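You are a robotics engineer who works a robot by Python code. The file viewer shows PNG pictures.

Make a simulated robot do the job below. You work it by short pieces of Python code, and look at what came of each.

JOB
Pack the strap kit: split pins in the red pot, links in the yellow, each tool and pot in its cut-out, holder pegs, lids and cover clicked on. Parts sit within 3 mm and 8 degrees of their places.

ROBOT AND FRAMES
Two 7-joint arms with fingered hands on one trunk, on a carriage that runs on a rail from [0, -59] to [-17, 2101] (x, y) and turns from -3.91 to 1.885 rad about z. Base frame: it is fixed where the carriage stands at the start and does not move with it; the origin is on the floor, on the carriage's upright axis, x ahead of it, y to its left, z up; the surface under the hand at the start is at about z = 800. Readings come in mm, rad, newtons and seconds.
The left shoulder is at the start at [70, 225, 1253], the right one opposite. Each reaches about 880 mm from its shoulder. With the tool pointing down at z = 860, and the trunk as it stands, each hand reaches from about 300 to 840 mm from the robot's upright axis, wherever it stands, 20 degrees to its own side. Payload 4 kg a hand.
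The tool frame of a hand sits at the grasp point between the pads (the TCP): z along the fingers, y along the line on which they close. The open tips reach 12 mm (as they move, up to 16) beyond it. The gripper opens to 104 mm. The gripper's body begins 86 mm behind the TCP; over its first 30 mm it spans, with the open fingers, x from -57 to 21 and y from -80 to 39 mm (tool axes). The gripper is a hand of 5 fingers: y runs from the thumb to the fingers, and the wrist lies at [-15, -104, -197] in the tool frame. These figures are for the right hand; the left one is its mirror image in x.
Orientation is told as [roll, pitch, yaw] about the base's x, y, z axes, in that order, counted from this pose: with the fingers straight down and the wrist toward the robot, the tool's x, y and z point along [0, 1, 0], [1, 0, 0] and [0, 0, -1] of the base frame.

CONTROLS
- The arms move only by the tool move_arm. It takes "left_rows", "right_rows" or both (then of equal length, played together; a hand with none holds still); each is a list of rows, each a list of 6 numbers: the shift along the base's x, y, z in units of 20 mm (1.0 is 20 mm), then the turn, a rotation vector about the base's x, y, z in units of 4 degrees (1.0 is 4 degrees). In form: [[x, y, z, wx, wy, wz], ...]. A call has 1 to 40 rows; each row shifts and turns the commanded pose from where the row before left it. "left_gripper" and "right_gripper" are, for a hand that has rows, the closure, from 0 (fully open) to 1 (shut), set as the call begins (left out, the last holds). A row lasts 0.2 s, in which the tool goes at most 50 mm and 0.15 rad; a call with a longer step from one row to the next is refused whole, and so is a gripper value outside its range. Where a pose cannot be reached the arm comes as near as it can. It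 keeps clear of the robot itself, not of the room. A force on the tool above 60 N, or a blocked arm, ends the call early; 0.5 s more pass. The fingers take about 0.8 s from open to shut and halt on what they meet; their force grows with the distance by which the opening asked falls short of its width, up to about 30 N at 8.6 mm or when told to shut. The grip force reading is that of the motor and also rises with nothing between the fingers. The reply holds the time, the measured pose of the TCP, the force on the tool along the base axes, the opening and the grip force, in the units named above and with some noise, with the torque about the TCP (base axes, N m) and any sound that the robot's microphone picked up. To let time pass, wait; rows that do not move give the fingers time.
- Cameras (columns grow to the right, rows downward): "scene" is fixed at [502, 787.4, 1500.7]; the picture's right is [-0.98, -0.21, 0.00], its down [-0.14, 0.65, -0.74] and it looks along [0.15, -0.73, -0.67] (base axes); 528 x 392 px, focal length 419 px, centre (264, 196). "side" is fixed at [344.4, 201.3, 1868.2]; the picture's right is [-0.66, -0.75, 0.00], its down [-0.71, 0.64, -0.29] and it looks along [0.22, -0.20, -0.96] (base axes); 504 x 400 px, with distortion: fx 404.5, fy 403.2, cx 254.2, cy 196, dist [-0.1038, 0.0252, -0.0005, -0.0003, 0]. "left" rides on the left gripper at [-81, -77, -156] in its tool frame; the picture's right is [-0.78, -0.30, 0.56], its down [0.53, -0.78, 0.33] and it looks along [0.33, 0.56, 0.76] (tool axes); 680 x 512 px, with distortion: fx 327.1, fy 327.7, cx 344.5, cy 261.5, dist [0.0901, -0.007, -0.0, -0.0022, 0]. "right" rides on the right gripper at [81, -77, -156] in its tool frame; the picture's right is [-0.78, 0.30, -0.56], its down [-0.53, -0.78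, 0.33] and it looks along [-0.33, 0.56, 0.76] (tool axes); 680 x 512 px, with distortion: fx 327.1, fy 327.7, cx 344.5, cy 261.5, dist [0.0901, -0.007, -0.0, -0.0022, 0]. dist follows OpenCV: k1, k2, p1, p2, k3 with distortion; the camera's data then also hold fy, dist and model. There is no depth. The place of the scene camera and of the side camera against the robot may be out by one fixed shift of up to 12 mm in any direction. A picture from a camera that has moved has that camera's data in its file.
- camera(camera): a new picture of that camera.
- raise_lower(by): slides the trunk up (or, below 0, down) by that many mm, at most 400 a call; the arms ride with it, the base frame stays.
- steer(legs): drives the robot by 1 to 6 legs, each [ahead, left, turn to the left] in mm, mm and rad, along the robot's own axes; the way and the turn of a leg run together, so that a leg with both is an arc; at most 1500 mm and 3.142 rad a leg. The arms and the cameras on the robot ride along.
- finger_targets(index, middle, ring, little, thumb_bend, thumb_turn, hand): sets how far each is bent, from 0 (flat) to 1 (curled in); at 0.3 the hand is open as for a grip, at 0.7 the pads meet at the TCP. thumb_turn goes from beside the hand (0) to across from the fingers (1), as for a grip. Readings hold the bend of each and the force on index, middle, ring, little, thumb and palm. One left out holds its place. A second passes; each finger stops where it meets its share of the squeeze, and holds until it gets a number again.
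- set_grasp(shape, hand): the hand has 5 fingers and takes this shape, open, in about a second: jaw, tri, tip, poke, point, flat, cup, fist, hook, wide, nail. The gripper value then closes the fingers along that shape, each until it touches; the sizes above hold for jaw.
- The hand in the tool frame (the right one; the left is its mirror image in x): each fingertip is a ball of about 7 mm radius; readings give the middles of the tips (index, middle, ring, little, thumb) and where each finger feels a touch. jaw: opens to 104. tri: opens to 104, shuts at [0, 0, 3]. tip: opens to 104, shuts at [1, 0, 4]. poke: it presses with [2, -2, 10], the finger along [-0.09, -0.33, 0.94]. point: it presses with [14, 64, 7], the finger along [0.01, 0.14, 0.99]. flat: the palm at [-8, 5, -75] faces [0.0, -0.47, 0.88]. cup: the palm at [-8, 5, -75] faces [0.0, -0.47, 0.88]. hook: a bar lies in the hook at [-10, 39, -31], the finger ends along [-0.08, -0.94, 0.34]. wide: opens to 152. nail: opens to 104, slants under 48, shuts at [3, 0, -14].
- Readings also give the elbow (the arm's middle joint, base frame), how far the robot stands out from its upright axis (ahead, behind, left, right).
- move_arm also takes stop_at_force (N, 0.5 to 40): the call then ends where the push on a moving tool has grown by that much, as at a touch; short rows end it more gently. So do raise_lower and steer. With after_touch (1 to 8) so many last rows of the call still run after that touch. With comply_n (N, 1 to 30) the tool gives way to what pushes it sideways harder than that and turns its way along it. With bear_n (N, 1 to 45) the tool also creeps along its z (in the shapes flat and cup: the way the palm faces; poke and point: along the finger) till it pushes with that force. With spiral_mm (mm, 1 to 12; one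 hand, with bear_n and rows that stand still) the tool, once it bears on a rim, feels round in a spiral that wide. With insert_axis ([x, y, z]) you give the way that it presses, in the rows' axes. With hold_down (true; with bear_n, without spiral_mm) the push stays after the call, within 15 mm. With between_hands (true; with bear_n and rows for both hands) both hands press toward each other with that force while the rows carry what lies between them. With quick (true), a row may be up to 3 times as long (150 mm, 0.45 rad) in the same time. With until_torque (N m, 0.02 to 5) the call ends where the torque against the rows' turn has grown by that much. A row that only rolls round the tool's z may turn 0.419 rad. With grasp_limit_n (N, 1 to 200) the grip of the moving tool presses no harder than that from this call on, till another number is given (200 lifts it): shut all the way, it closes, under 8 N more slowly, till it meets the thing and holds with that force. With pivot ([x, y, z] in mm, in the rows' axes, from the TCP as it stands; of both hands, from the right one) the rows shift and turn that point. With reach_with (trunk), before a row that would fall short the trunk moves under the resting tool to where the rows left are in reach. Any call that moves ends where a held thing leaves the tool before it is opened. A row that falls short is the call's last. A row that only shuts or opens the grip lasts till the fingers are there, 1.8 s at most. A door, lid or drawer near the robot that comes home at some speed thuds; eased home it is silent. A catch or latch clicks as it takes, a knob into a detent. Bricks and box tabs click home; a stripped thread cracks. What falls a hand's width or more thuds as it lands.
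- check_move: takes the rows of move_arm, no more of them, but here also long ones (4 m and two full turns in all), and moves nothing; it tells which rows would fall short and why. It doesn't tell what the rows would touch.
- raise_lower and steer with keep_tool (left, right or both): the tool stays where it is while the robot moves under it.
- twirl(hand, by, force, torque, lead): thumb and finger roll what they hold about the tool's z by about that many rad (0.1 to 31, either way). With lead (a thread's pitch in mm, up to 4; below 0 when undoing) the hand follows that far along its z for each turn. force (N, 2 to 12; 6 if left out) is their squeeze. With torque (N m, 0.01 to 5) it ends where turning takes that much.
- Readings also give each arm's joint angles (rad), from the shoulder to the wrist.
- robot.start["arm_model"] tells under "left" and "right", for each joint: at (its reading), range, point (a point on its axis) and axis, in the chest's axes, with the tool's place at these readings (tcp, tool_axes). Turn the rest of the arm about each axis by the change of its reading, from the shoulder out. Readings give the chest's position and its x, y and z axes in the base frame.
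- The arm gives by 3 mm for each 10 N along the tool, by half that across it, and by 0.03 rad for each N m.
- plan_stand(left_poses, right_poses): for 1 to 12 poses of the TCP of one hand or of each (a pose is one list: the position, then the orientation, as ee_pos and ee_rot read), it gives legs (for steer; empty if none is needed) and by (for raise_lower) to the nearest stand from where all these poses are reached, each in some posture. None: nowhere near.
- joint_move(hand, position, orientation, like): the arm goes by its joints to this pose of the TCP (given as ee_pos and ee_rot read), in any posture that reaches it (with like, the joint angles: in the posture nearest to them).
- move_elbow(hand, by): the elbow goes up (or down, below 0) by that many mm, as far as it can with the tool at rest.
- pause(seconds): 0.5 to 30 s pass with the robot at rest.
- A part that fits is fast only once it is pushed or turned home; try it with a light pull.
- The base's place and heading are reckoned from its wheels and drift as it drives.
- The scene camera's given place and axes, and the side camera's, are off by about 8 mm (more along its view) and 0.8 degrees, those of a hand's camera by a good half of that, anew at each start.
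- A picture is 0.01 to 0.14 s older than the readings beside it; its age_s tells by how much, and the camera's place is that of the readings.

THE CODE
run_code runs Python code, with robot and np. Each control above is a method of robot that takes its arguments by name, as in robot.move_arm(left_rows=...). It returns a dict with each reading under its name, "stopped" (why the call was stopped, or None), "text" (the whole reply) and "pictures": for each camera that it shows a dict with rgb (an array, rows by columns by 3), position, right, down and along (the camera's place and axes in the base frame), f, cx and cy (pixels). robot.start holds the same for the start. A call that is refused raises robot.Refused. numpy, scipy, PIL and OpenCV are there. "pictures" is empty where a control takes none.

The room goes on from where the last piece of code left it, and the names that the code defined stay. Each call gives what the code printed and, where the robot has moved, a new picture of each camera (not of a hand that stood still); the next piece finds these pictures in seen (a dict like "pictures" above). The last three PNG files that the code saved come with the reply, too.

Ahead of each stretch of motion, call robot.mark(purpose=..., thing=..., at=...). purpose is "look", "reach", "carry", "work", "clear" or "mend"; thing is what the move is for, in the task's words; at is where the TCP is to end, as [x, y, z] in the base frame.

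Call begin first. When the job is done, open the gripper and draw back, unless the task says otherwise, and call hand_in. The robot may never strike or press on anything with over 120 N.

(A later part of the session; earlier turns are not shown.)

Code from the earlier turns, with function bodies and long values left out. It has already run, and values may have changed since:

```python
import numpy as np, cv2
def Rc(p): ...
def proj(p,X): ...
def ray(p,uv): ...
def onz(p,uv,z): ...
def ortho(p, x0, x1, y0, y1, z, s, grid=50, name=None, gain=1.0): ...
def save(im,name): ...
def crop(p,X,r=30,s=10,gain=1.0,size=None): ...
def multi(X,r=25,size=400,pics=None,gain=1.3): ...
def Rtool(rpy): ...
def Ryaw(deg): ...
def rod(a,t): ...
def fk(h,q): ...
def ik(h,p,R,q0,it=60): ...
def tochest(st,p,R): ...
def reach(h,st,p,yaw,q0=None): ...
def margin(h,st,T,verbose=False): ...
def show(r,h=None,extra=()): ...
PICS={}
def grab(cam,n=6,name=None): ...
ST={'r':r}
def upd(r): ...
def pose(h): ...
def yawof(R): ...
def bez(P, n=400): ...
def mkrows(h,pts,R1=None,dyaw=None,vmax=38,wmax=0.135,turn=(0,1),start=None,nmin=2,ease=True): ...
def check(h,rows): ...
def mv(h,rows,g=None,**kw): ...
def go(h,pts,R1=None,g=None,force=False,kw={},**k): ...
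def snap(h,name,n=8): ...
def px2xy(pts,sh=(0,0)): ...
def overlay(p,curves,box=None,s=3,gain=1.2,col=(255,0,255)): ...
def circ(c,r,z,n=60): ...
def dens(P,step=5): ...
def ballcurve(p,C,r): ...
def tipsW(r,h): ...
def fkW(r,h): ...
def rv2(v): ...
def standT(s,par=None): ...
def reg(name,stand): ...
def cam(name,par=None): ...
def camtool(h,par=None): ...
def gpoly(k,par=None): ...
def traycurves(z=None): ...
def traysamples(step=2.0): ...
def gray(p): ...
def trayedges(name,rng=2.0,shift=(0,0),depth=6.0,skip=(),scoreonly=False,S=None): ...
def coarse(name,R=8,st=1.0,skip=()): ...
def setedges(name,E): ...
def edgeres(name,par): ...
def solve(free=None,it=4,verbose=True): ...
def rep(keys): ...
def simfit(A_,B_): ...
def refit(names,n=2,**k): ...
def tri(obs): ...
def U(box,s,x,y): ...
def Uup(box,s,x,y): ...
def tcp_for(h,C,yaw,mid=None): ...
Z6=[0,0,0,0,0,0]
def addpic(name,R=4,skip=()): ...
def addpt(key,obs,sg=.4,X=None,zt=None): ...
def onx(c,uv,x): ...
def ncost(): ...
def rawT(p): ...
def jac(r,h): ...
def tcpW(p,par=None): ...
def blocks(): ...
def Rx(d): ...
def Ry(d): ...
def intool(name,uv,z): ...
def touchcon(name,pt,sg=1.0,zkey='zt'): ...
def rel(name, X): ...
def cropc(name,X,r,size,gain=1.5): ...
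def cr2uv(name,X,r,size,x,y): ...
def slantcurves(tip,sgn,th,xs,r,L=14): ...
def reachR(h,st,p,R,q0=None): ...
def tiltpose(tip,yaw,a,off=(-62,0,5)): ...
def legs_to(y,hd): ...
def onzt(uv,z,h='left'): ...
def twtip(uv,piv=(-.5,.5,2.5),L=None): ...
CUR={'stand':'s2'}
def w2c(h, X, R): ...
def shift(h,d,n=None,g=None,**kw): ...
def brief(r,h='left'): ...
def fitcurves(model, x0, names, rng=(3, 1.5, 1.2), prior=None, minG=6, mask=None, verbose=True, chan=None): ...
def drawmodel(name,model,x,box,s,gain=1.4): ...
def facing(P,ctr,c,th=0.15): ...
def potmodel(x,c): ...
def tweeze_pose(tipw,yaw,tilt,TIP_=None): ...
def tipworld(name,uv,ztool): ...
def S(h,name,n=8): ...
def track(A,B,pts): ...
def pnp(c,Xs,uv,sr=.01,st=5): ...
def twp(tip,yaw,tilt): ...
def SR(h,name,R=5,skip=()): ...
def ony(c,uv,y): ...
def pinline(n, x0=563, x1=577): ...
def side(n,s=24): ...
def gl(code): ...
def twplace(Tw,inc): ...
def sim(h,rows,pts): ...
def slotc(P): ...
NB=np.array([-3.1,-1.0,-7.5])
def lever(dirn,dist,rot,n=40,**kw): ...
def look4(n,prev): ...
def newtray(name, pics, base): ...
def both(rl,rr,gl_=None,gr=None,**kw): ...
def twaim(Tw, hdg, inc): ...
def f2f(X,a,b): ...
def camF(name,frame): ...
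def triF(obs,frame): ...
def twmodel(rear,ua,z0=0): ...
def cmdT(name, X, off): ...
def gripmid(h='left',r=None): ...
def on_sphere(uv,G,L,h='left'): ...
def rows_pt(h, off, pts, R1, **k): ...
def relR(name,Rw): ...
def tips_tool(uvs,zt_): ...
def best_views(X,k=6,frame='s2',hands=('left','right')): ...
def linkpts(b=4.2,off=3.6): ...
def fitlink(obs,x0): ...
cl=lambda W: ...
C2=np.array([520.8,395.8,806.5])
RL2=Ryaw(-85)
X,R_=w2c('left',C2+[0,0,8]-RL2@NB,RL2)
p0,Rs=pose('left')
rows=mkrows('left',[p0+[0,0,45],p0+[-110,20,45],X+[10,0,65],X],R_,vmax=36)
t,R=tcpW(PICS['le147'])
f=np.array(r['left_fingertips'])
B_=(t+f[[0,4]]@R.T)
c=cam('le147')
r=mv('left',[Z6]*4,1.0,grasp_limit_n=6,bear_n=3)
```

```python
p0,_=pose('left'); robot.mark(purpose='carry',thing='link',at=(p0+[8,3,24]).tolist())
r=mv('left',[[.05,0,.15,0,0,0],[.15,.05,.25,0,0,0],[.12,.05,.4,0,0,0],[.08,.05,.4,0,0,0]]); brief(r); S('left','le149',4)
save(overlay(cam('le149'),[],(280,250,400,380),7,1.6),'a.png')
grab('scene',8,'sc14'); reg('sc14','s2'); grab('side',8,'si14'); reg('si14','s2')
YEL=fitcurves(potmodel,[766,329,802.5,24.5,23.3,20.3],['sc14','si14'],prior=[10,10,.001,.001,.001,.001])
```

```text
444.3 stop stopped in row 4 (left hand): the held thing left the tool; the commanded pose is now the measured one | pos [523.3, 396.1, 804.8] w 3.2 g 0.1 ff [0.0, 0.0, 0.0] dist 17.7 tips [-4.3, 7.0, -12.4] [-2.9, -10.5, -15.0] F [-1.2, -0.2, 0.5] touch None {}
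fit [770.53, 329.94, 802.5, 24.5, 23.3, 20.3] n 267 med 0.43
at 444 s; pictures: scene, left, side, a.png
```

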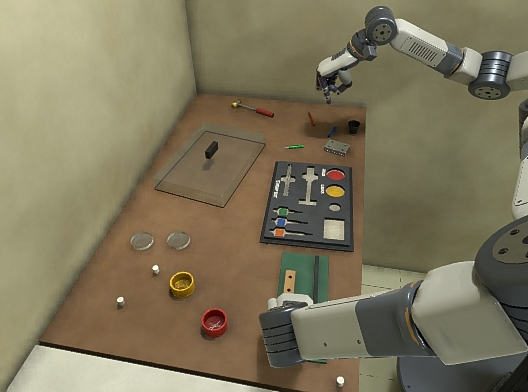

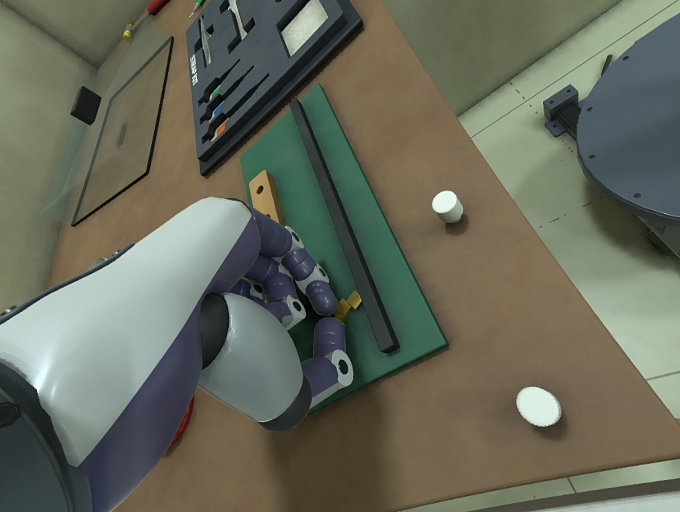

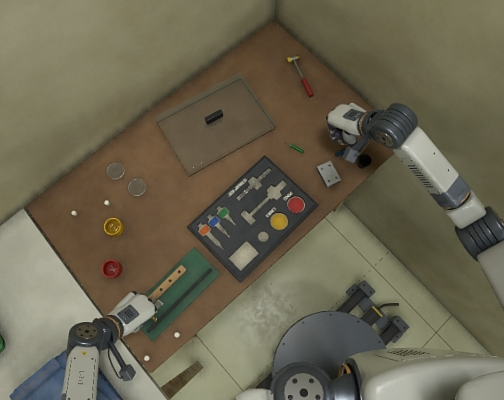

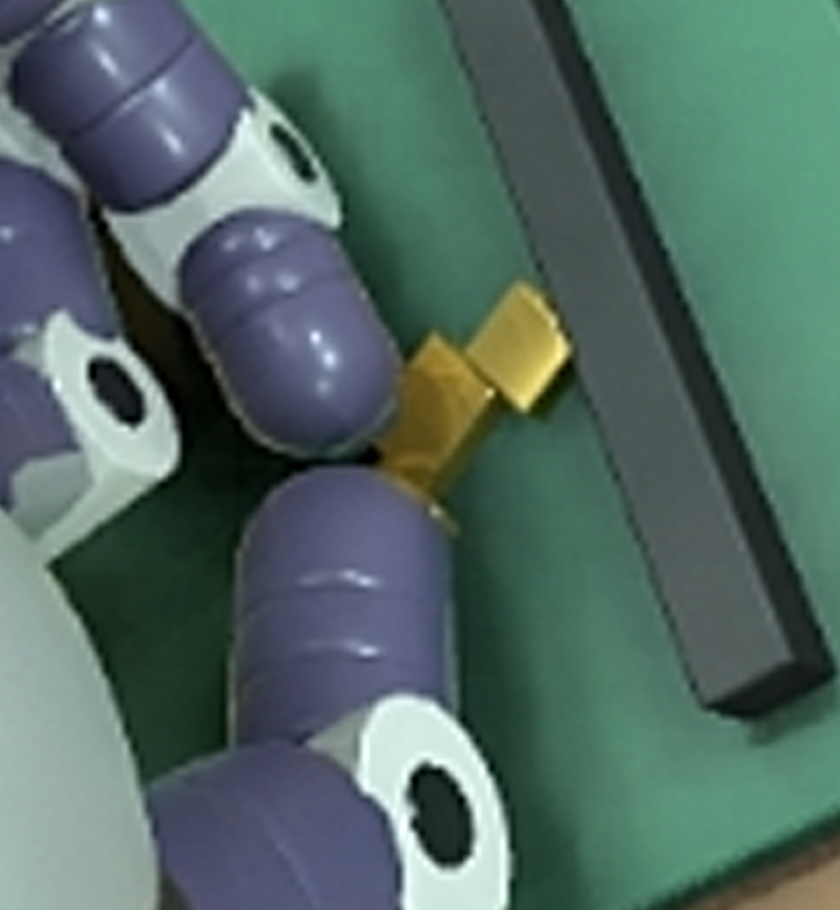

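```python
c=cam('le149'); t,R=tcpW(PICS['le149']); print(t+R@gripmid())
P_=onz(c,np.array([(522,283),(468,343),(524,410),(571,350),(436,335),(492,393),(428,492)],float)/7+[280,250],810.2); print(P_.round(1))
save(ortho(c,495,545,365,425,810.2,16,grid=10,gain=1.6),'a.png')
```

```text
[522.7081639  399.47123564 819.90105447]
[[507.6 387.8 810.2]
 [513.8 390.4 810.2]
 [510.4 398.  810.2]
 [505.  395.1 810.2]
 [516.5 388.4 810.2]
 [512.8 395.4 810.2]
 [520.6 400.6 810.2]]
at 444 s; pictures: a.png
```

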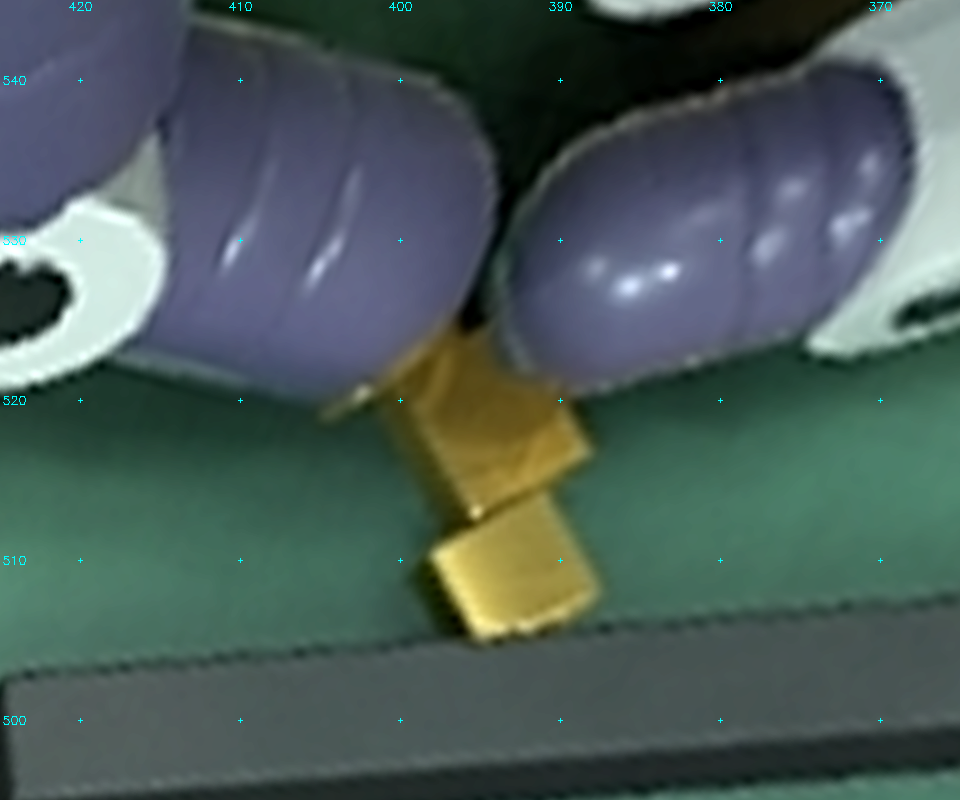

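```python
C2=np.array([519.3,394.6,806.5]); RL2=Ryaw(-73)
X=rel('le149',C2+[0,0,6.5]-RL2@NB); R_=relR('le149',RL2); p0,Rs=pose('left'); print(p0,X)
robot.mark(purpose='mend',thing='link',at=(X-[0,0,6]).tolist())
rows=mkrows('left',[(p0+X)/2+[0,0,4],X],R_,wmax=.08)
r=mv('left',rows+[Z6],1-17/104); brief(r); S('left','le150',6)
t,R=tcpW(PICS['le150']); f=np.array(r['left_fingertips']); B_=(t+f[[0,4]]@R.T); print(B_.round(1),t+R@NB); c=cam('le150')
save(ortho(c,495,545,365,425,810.2,16,grid=10,gain=1.6),'a.png')
```

```text
[523.3 396.1 804.8] [519.33860233 392.56687654 804.08511547]
445.4 stop None | pos [518.2, 394.0, 804.2] w 16.2 g 0.1 ff [0.0, 0.0, 0.1] dist 32.8 tips [-2.8, 16.4, -13.8] [-1.8, -16.4, -14.0] F [0.3, -0.4, 0.8] touch None {}
[[523.6 379.3 819.5]
 [515.2 411.1 819.8]] [518.30659945 395.93734731 813.28798182]
at 445 s; pictures: scene, left, side, a.png
```

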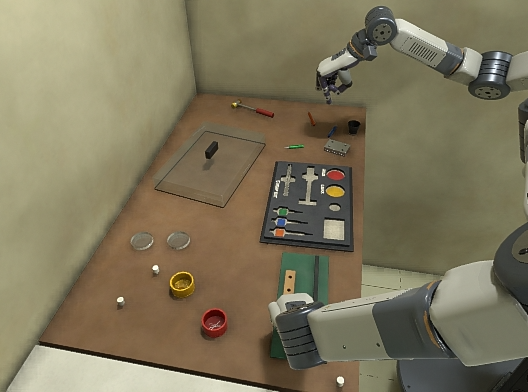

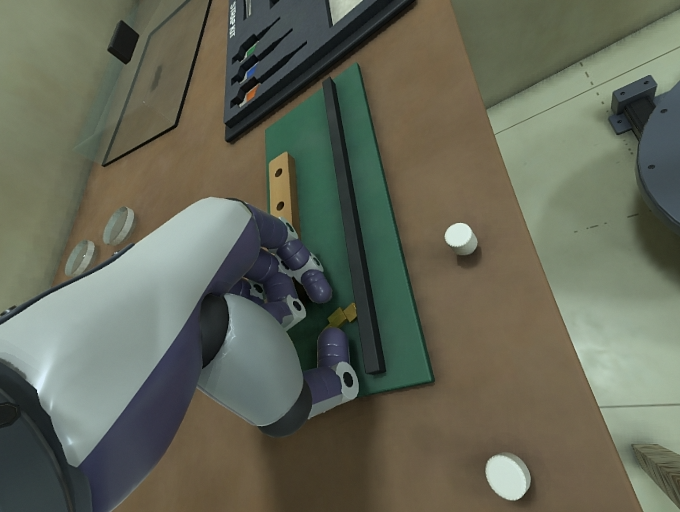

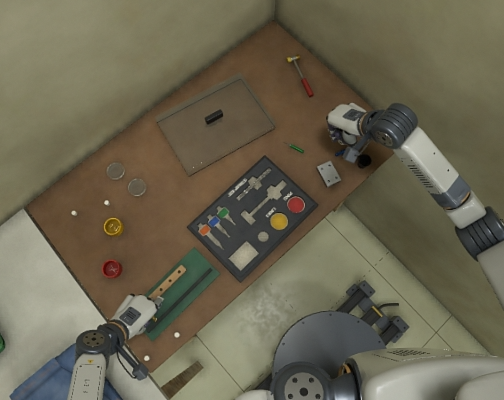

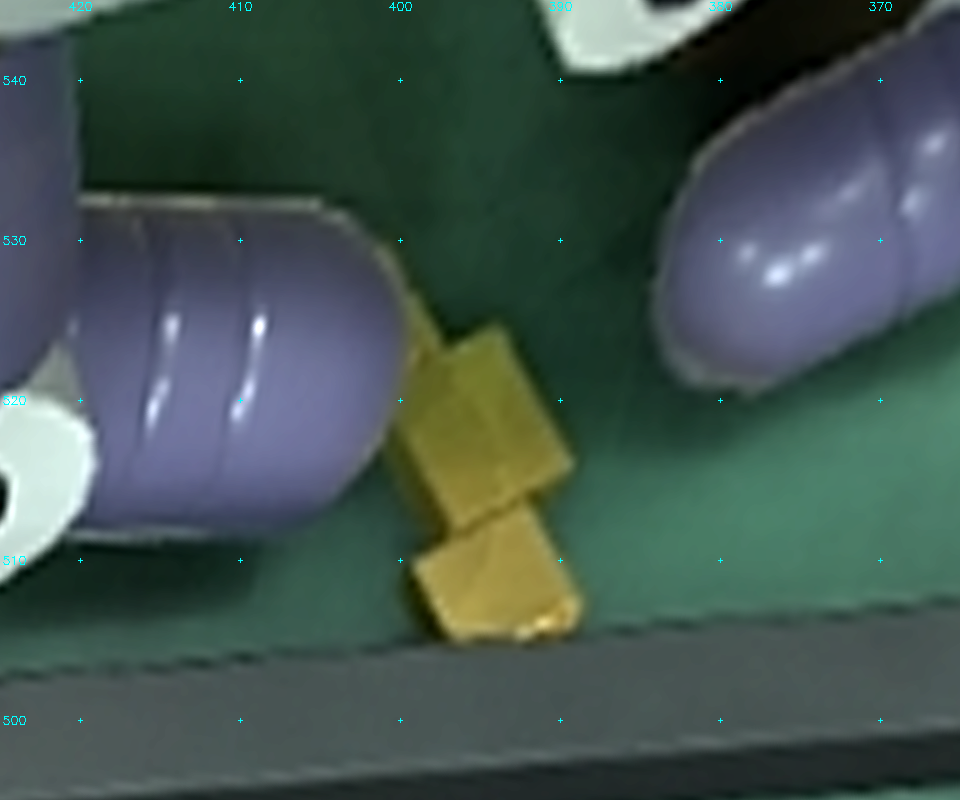

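```python
r=mv('left',[[-.02,.05,-.17,0,0,0],Z6,Z6],bear_n=3); brief(r)
r=mv('left',[Z6]*4,1.0,grasp_limit_n=5,bear_n=3); brief(r); S('left','le151',4)
save(overlay(cam('le151'),[],(280,250,400,380),7,1.6),'a.png')
```

```text
446.6 stop None | pos [518.0, 393.9, 799.1] w 17.5 g 0.0 ff [2.0, 0.1, 0.9] dist 31.5 tips [-2.1, 16.0, -13.2] [-2.0, -15.5, -14.5] F [-0.04, -0.13, 2.06] touch [[-5.8, 17.6, -7.1], None, None, None, [-1.3, -15.4, -6.9]] {}
447.9 stop None | pos [518.6, 395.6, 798.9] w 5.9 g 5.0 ff [4.6, 0.0, 4.6] dist 19.5 tips [-3.6, 7.4, -14.3] [-2.5, -11.9, -16.6] F [0.28, -0.61, 2.77] touch [[-1.1, 4.0, -8.1], None, None, None, [-2.1, -7.2, -9.6]] {}
at 448 s; pictures: scene, left, side, a.png
```

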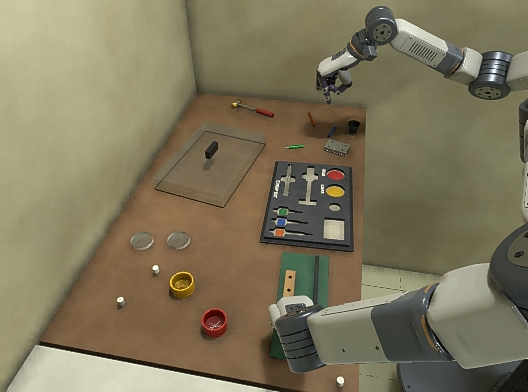

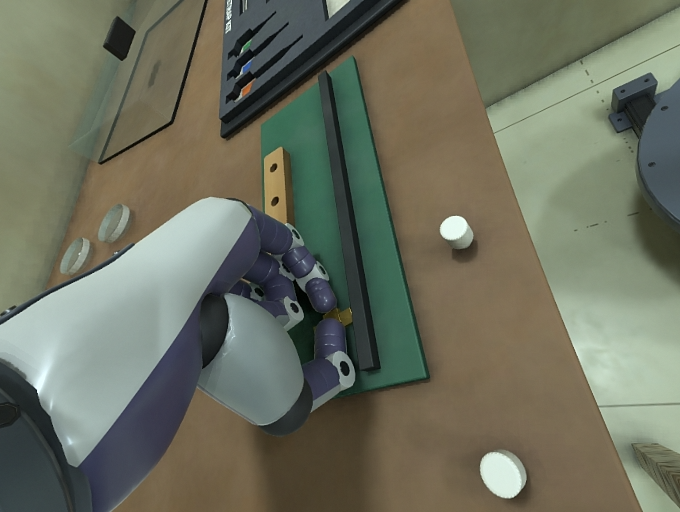

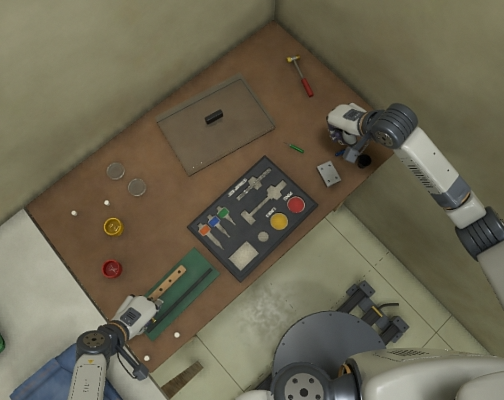

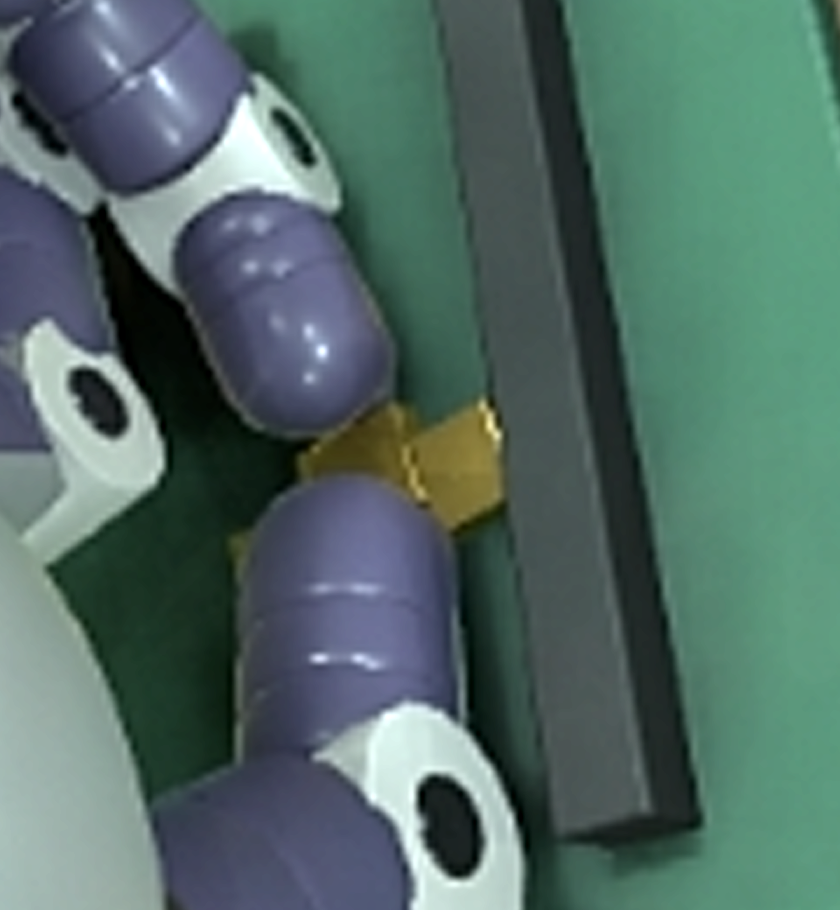

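```python
YP=np.array([770.7,335.9])+(YEL[:2]-[768.13,334.8]); print(YP)
LK=np.array([-1.5,-1.0,-7.5]); RY=Ryaw(-73); X,R_=w2c('left',np.r_[YP,836.]-RY@LK,RY); p0,Rs=pose('left')
pre=[[.05,0,.3,0,0,0],[.05,0,.4,0,0,0],[0,0,.5,0,0,0]]; p1=p0+np.array(pre)[:,:3].sum(0)*20
rows=pre+mkrows('left',[p1+[0,0,40],p1+[110,-40,34],X+[-20,0,32],X],R_,vmax=30,start=(p1,Rs)); print(len(rows),check('left',rows)[:30],sim('left',rows,[LK])[:,0].round().tolist())
robot.mark(purpose='carry',thing='link',at=X.tolist())
r=mv('left',rows); brief(r); S('left','le152',4)
t,R=tcpW(PICS['le152']); c=cam('le152'); W=t+R@LK; print(W)
x=fitcurves(potmodel,np.r_[YP,802.5,24.5,23.3,20.3],['le152'],prior=[10,10,.001,.001,.001,.001],mask=lambda n,u:u[0]>345)
save(overlay(c,[circ(x[:2],20.3,827),[[W[0],W[1],827]]],(250,230,420,400),6,1.5),'a.png')
```

```text
[773.09554886 331.03684273]
15 every row is in reach
left fin [[518.0, 396.0, 812.0], [519.0, 396.0, 820.0], [519.0, 396.0, 830.0], [519.0, 396.0, 843.0], [531.0, 392.0, 863.0], [557.0, 382.0, 868.0], [584.0, 373.0, 867.0], [611.0, 364.0, 866.0], [638.0, 355.0, 865.0], [666.0, 348.0, 865.0], [694.0, 341.0, 864.0], [721.0, 335.0, 863.0], [748.0, 330.0, 856.0], [765.0, 329.0, 841.0], [770.0, 329.0, 833.0]]
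451.3 stop None | pos [770.5, 325.1, 823.6] w 2.7 g 5.2 ff [3.8, 0.0, 3.9] dist 18.9 tips [-3.9, 6.4, -12.5] [-1.5, -12.2, -14.8] F [1.0, 0.5, 0.3] touch [[0.3, 2.4, -9.0], None, None, None, [1.0, -6.8, -7.1]] {}
[772.05687622 328.60036713 834.58559782]
fit [771.37, 330.45, 802.5, 24.5, 23.3, 20.3] n 57 med 0.4
at 451 s; pictures: scene, left, side, a.png
```

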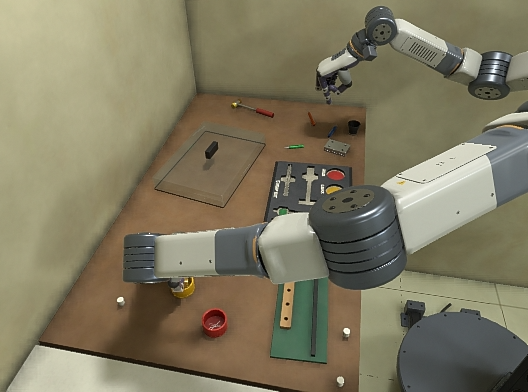

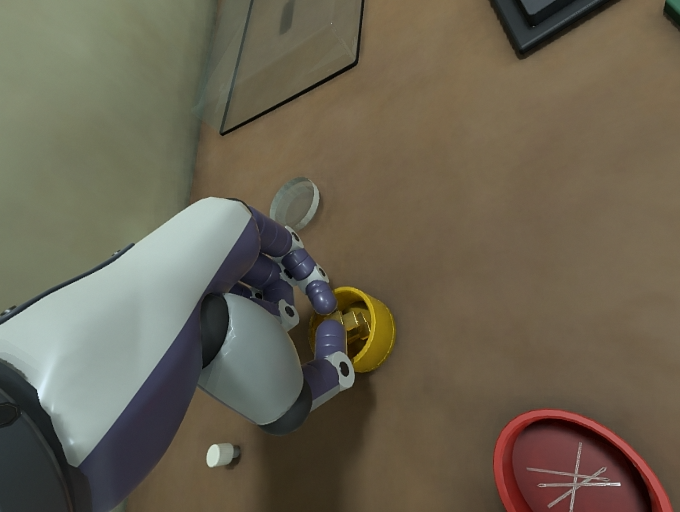

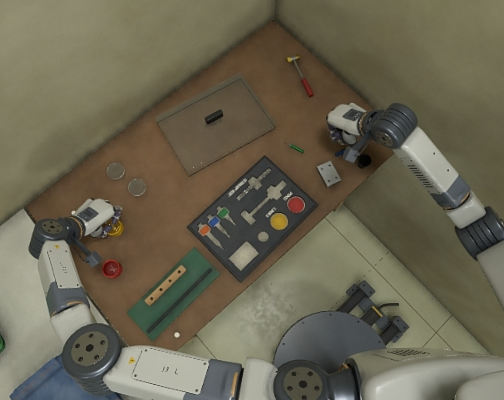

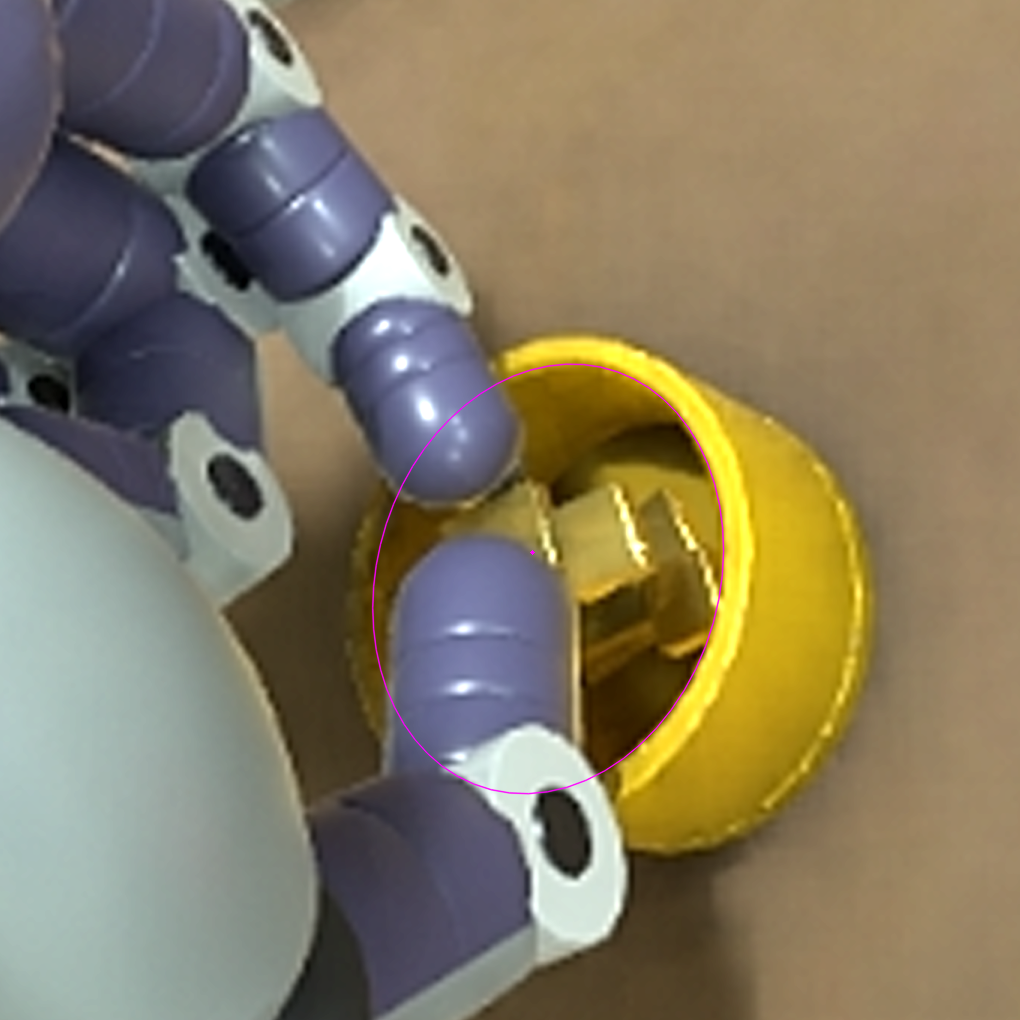

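```python
r=shift('left',[0,1.2,-2.5],n=1); 
robot.mark(purpose='clear',thing='link',at=(pose('left')[0]+[0,0,25]).tolist())
r=mv('left',[Z6],1-18/104); brief(r); S('left','le153',6)
save(overlay(cam('le153'),[],(250,230,420,400),5,1.5),'a.png')
# all the table once more, for anything small left
save(ortho(cam('sc14'),410,1000,-470,500,803,1.6,grid=100,gain=1.3),'b.png')
```

```text
453.3 stop None | pos [770.8, 327.6, 821.6] w 17.9 g 0.1 ff [0.0, 0.0, 0.1] dist 33.5 tips [-3.7, 16.9, -12.9] [-2.0, -16.5, -14.9] F [0.08, 0.07, -0.06] touch None {}
at 453 s; pictures: scene, left, side, a.png, b.png
```

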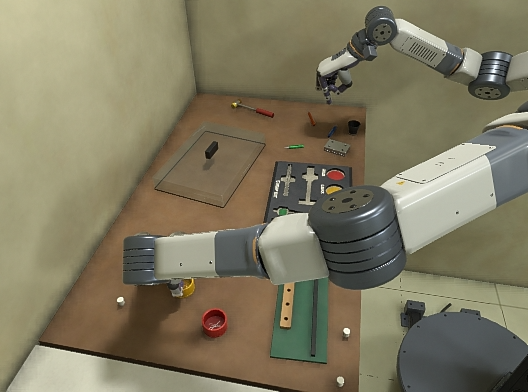

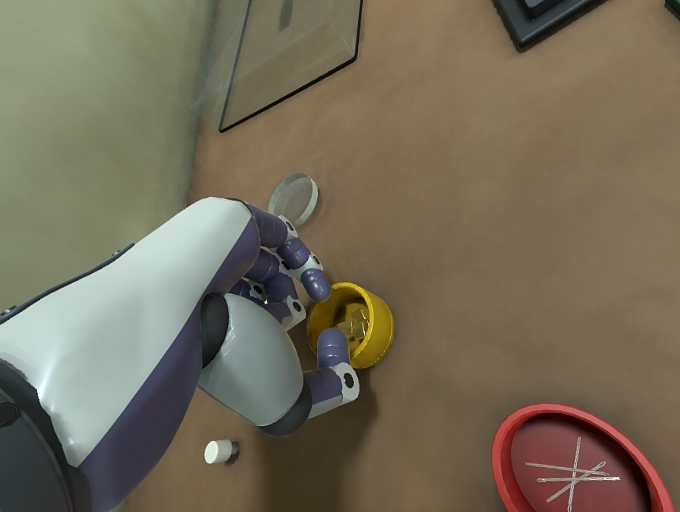

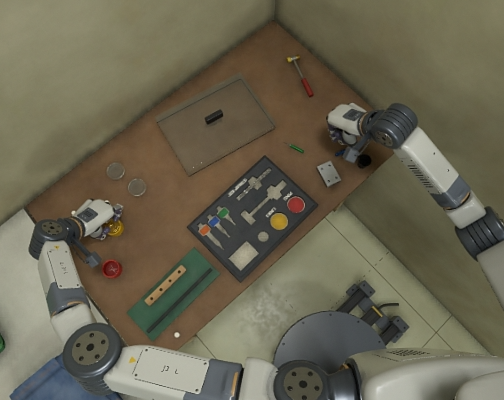

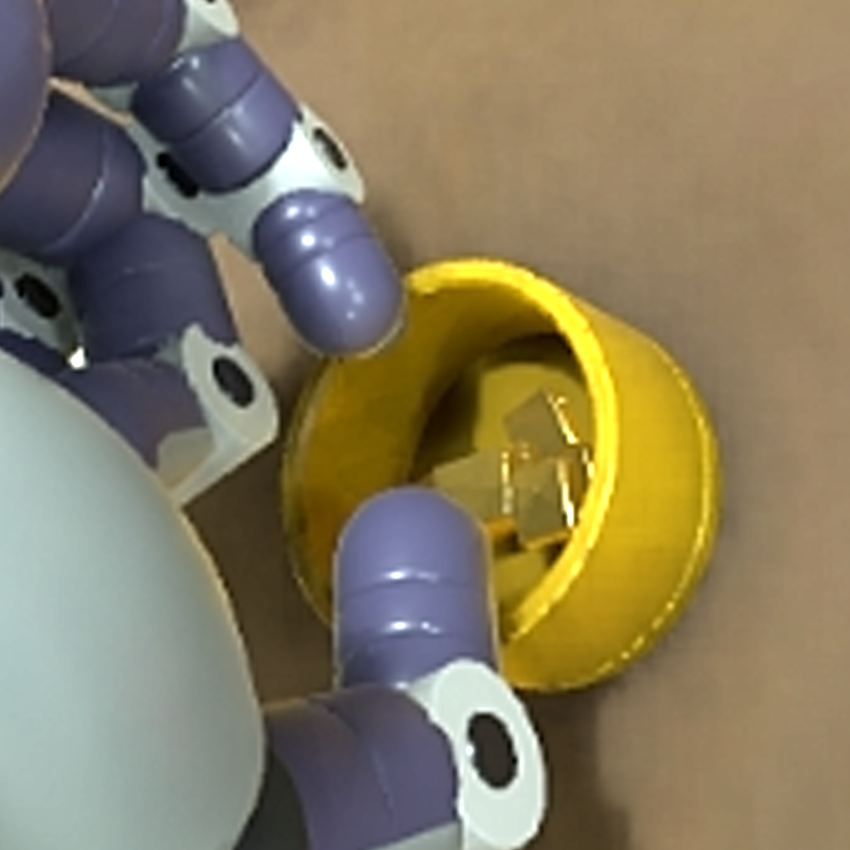

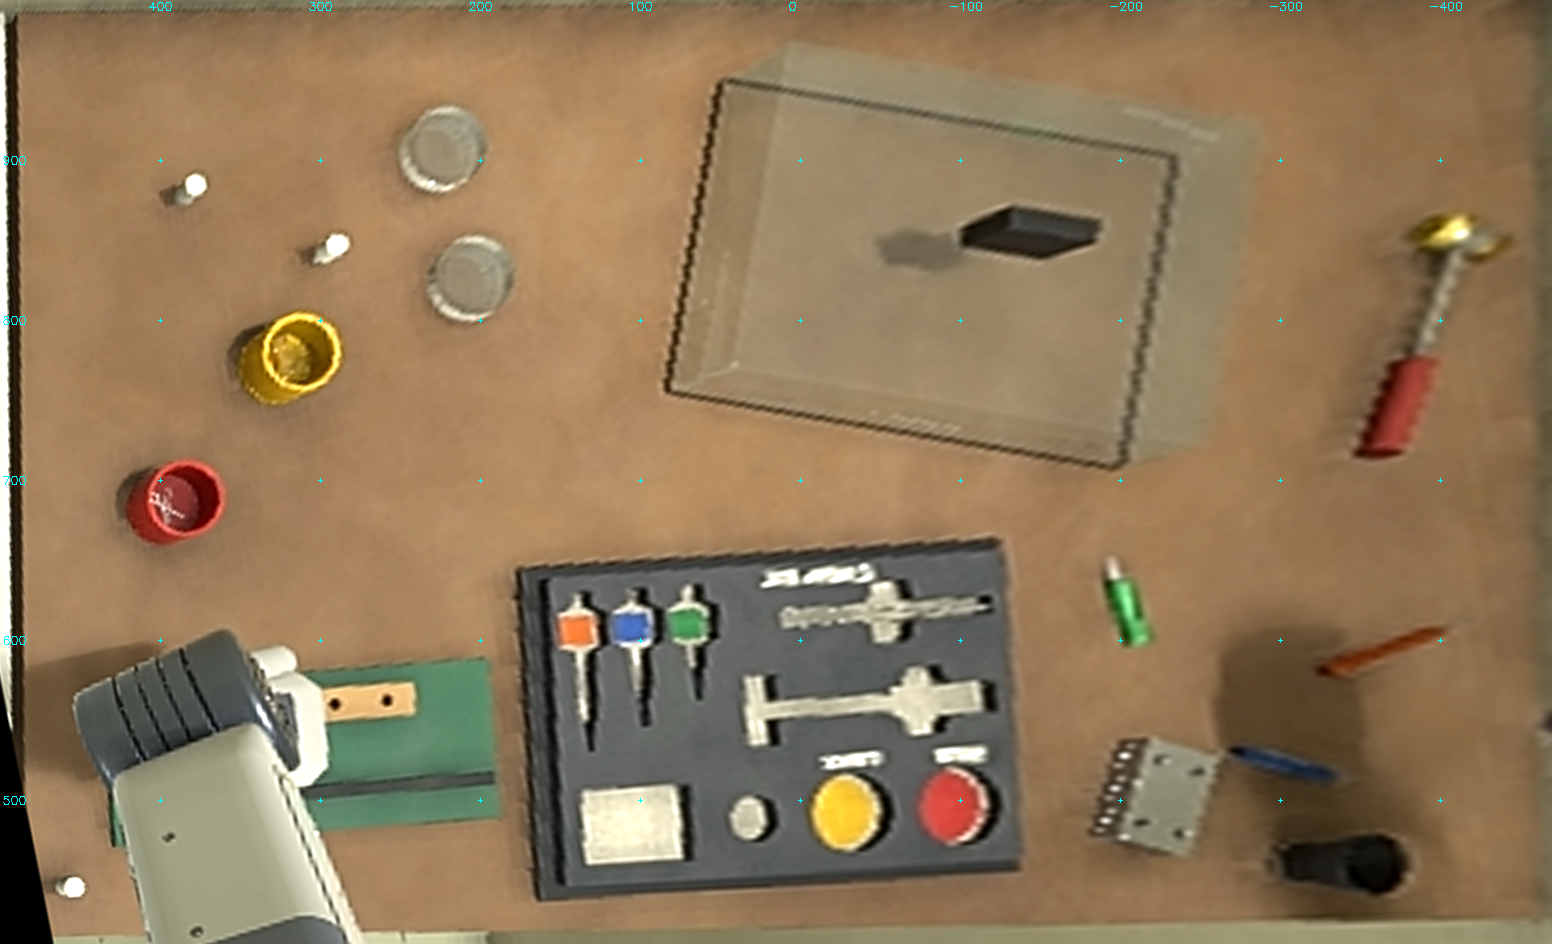

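```python
CUR['stand']='s2'
r=ST['r']; st=(r['chest position'][1],-0.715,r['chest position'][2])
for nm,p in [('Y',[771,330,820]),('R',[681,399,820]),('Yc',[486,-14,826]),('Rc',[486,-81,826])]:
    print(nm,[ (y,round(float(reachR('left',st,np.array(p,float),Ryaw(y),r['left_joint angles'])[0]),2)) for y in (-90,-70,-50,-35)])
YP=np.array([771.4,330.4]); RP=Ryaw(-55)
X=rel('le153',np.r_[YP,862.]); R_=relR('le153',RP); p0,Rs=pose('left')
robot.mark(purpose='reach',thing='yellow pot',at=(X-[0,0,39]).tolist())
r=go('left',[p0+[0,0,20],X],R_,vmax=20,turn=(.2,1)); r=upd(robot.set_grasp(shape='tri',hand='left')); brief(r); print(r['left_fingertips']); S('left','le154',6)
x=fitcurves(potmodel,np.r_[YP,802.5,24.5,23.3,20.3],['le154'],prior=[10,10,.001,.001,.001,.001]); YP=x[:2]
save(overlay(cam('le154'),[m[0] for m in potmodel(x,cam('le154'))],(260,240,440,420),6,1.3),'a.png')
```

```text
Y [(-90, 0.14), (-70, 0.47), (-50, 0.71), (-35, 0.4)]
R [(-90, 0.61), (-70, 0.8), (-50, 0.76), (-35, 0.72)]
Yc [(-90, 0.02), (-70, 0.03), (-50, -1.73), (-35, 0.15)]
Rc [(-90, 0.04), (-70, 0.02), (-50, -1.72), (-35, 0.08)]
455.7 stop None | pos [767.6, 327.3, 858.0] w 96.6 g 0.2 ff [0.1, 0.0, 0.0] dist 117.1 tips [-7.6, 57.8, 3.3] [-0.8, -59.1, 2.7] F [-0.9, 0.1, -0.1] touch None {}
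[[-7.6, 57.8, 3.3], [9.3, 53.9, 5.1], [25.3, -6.8, -56.0], [35.3, -8.1, -62.2], [-0.8, -59.1, 2.7]]
fit [771.04, 331.35, 802.5, 24.5, 23.3, 20.3] n 131 med 0.33
at 456 s; pictures: scene, left, side, a.png
```

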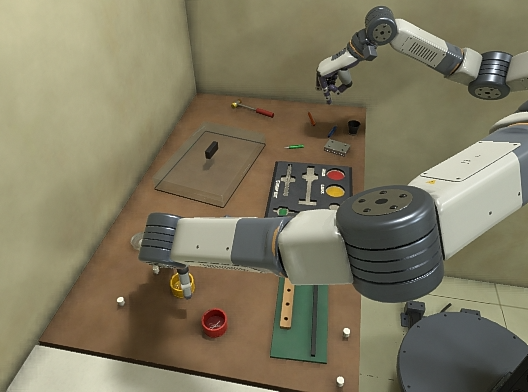

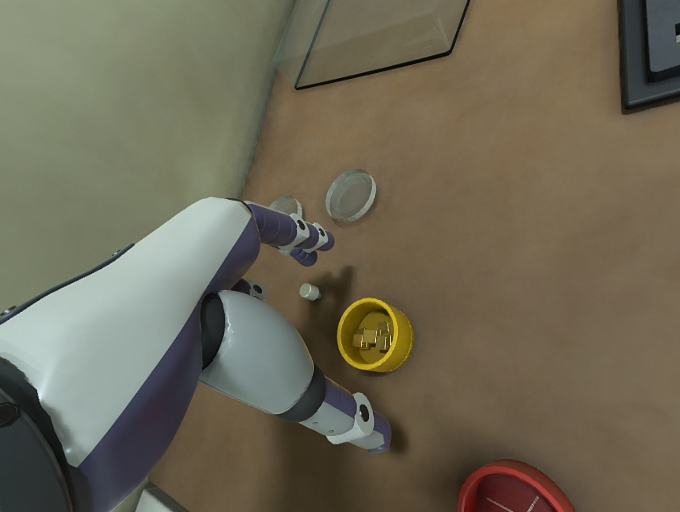

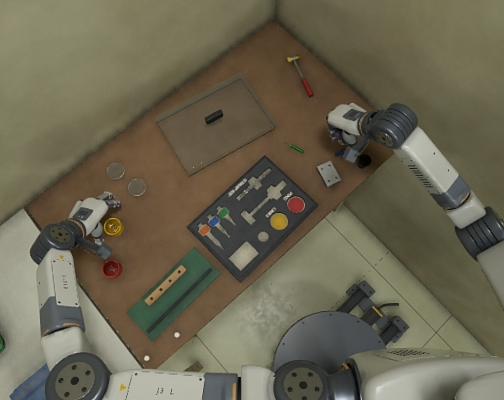

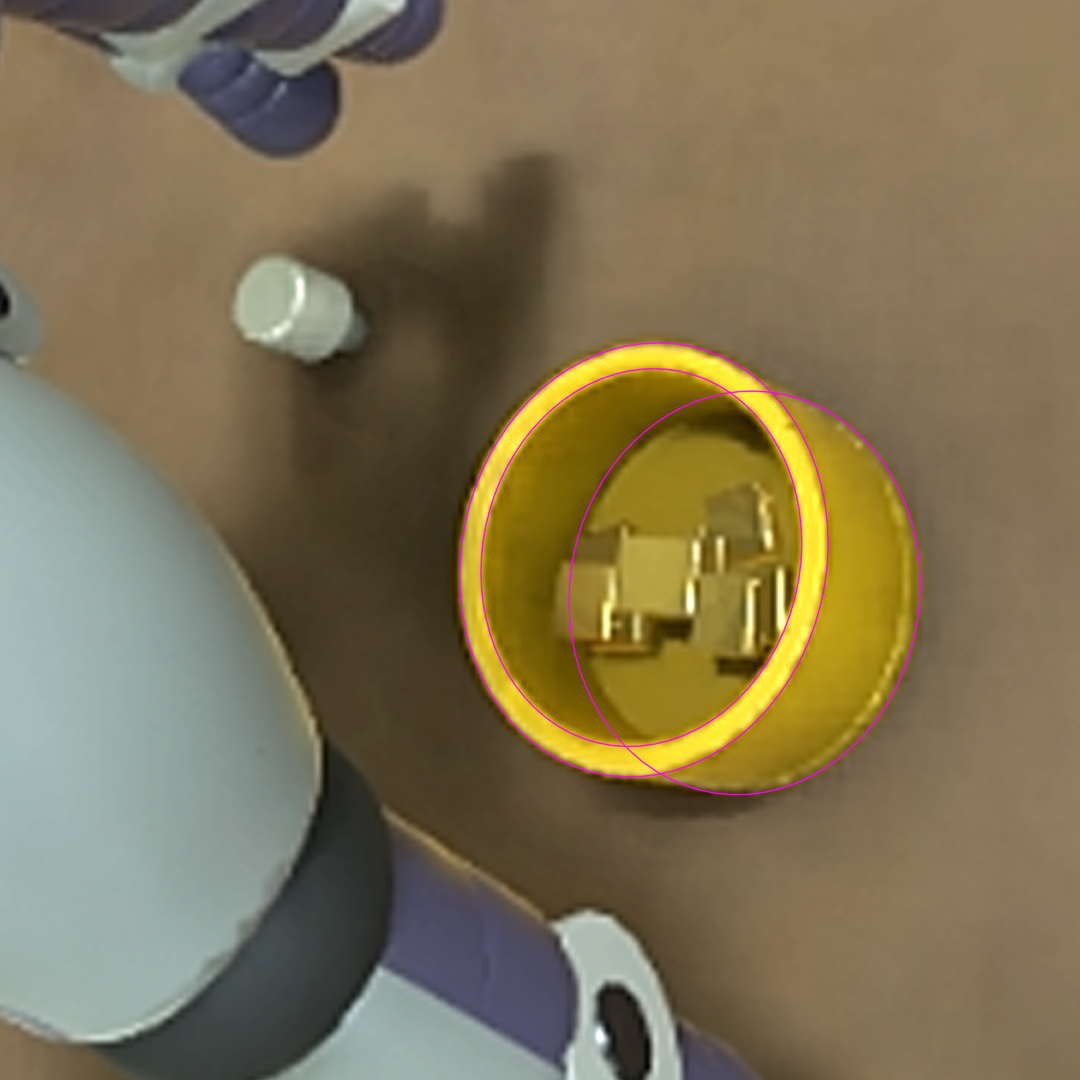

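```python
r=ST['r']; q0=r['left_joint angles']
for y in (110,170):
  for hd in (-.715,-.45,-.2):
    for z in (1191,1225,1255):
        st=(y,hd,z); out=[]
        for nm,p in [('Y',[769,328,821]),('R',[679,397,821]),('Yc',[486,-14,826]),('Rc',[486,-81,826]),('YcH',[486,-14,870])]:
            m=reachR('left',st,np.array(p,float),Ryaw(-55),q0); out.append(f"{nm}:{float(m[0]):.2f}/{m[1]}")
        print(st,*out)
```

```text
(110, -0.715, 1191) Y:0.67/4 R:0.77/2 Yc:0.02/5 Rc:-1.55/3 YcH:0.02/2
(110, -0.715, 1225) Y:0.59/4 R:0.79/3 Yc:-1.48/3 Rc:0.06/3 YcH:0.02/2
(110, -0.715, 1255) Y:0.52/4 R:0.75/3 Yc:0.07/3 Rc:0.06/3 YcH:0.02/5
(110, -0.45, 1191) Y:0.51/4 R:0.88/4 Yc:-0.07/5 Rc:-0.33/5 YcH:-0.09/5
(110, -0.45, 1225) Y:0.43/4 R:0.82/4 Yc:-0.06/5 Rc:-0.31/5 YcH:-0.08/5
(110, -0.45, 1255) Y:0.34/4 R:0.75/4 Yc:-0.06/5 Rc:-0.28/5 YcH:-0.07/5
(110, -0.2, 1191) Y:0.16/4 R:0.71/4 Yc:-0.04/5 Rc:-0.26/5 YcH:-0.05/5
(110, -0.2, 1225) Y:0.01/4 R:0.64/4 Yc:0.02/5 Rc:-0.23/5 YcH:-0.04/5
(110, -0.2, 1255) Y:-0.33/4 R:0.56/4 Yc:0.02/5 Rc:-0.21/5 YcH:-0.03/5
(170, -0.715, 1191) Y:0.77/4 R:0.81/2 Yc:-1.56/3 Rc:-1.47/3 YcH:-1.64/3
(170, -0.715, 1225) Y:0.70/4 R:0.87/2 Yc:-1.49/3 Rc:-1.41/3 YcH:-1.58/3
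(170, -0.715, 1255) Y:0.62/4 R:0.85/3 Yc:0.06/3 Rc:-1.35/3 YcH:-1.52/3
(170, -0.45, 1191) Y:0.59/4 R:0.66/7 Yc:-0.30/5 Rc:-0.51/5 YcH:-1.17/3
(170, -0.45, 1225) Y:0.51/4 R:0.74/7 Yc:-0.28/5 Rc:-0.47/5 YcH:-0.31/5
(170, -0.45, 1255) Y:0.43/4 R:0.84/7 Yc:-0.26/5 Rc:-0.44/5 YcH:-0.29/5
(170, -0.2, 1191) Y:0.24/4 R:0.59/7 Yc:-0.23/5 Rc:-0.41/5 YcH:-0.26/5
(170, -0.2, 1225) Y:0.11/4 R:0.66/7 Yc:-0.21/5 Rc:-0.37/5 YcH:-0.24/5
(170, -0.2, 1255) Y:-0.06/4 R:0.66/4 Yc:-0.19/5 Rc:-0.34/5 YcH:-0.22/5
at 456 s; pictures: none, as the robot has not moved
```

```python
st=(110,-.715,1191)
for yaw in (-100,-115,-130,-145,-160):
    print(yaw,[ (nm,)+tuple(np.round(reachR('left',st,np.array(p,float),Ryaw(yaw),q0)[:2],2)) for nm,p in [('Yc',[486,-14,826]),('Rc',[486,-81,826]),('YcH',[486,-14,870])]], reachR('left',st,np.array([486,-81,826.]),Ryaw(yaw),q0)[2])
```

```text
-100 [('Yc', np.float64(0.18), np.float64(7.0)), ('Rc', np.float64(0.07), np.float64(7.0)), ('YcH', np.float64(0.16), np.float64(7.0))] [508.0, 334.0, 1087.0]
-115 [('Yc', np.float64(0.61), np.float64(4.0)), ('Rc', np.float64(0.51), np.float64(7.0)), ('YcH', np.float64(0.55), np.float64(4.0))] [512.0, 320.0, 1087.0]
-130 [('Yc', np.float64(0.7), np.float64(4.0)), ('Rc', np.float64(0.83), np.float64(4.0)), ('YcH', np.float64(0.64), np.float64(4.0))] [516.0, 300.0, 1085.0]
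-145 [('Yc', np.float64(0.8), np.float64(4.0)), ('Rc', np.float64(0.85), np.float64(6.0)), ('YcH', np.float64(0.74), np.float64(4.0))] [520.0, 276.0, 1083.0]
-160 [('Yc', np.float64(0.7), np.float64(6.0)), ('Rc', np.float64(0.68), np.float64(6.0)), ('YcH', np.float64(0.63), np.float64(6.0))] [522.0, 249.0, 1082.0]
at 456 s; pictures: none, as the robot has not moved
```

```python
PT=np.array([0.2,-1.0,3.8])
p0,Rs=pose('left'); p1=cmdT('le154',np.r_[YP,820.8],PT); print(p0,p1)
w=np.array([.12,.24,.3,.22,.12]); rows=[list(np.r_[(p1-p0)*x/20,0,0,0]) for x in w]
r=mv('left',rows,1-62/104); print(r['left_fingertips'],r['left_ee_pos'])
r=mv('left',[Z6],1.0,grasp_limit_n=8); brief(r); print(r['left_fingertips'],r['left_finger forces']); S('left','le155',6)
x=fitcurves(potmodel,np.r_[YP,802.5,24.5,23.3,20.3],['le155'],prior=[10,10,.001,.001,.001,.001],mask=lambda n,u:u[0]>330)
t,R=tcpW(PICS['le155']); print((np.r_[x[:2],802.5]-t)@R, R[2])
save(overlay(cam('le155'),[m[0] for m in potmodel(x,cam('le155'))],(250,230,430,420),6,1.3),'a.png')
```

```text
[767.6 327.3 858. ] [768.00459239 326.55532077 821.78542944]
[[-9.2, 38.4, 4.1], [8.9, 37.4, 4.1], [24.7, -6.5, -54.9], [35.3, -8.1, -62.2], [-0.5, -39.3, 2.9]] [768.9, 327.5, 821.7]
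458.5 stop None | pos [768.8, 327.8, 822.2] w 39.5 g 4.9 ff [2.7, 1.8, 4.1] dist 55.0 tips [-8.3, 25.7, 4.7] [0.4, -28.6, 2.6] F [-0.25, 0.02, -0.09] touch [[-7.0, 22.2, 4.6], [7.5, 20.0, 3.7], None, None, [-1.2, -23.2, 3.0]] {}
[[-8.3, 25.7, 4.7], [9.2, 25.9, 4.1], [25.5, -6.6, -57.1], [36.8, -8.2, -63.2], [0.4, -28.6, 2.6]] [2.7, 1.8, 0.0, 0.0, 4.1, 0.0]
fit [772.46, 331.05, 802.5, 24.5, 23.3, 20.3] n 64 med 0.22
[ 0.05158162  0.41924145 23.72467194] [ 0.00259159 -0.00129398 -0.9999958 ]
at 459 s; pictures: scene, left, side, a.png
```

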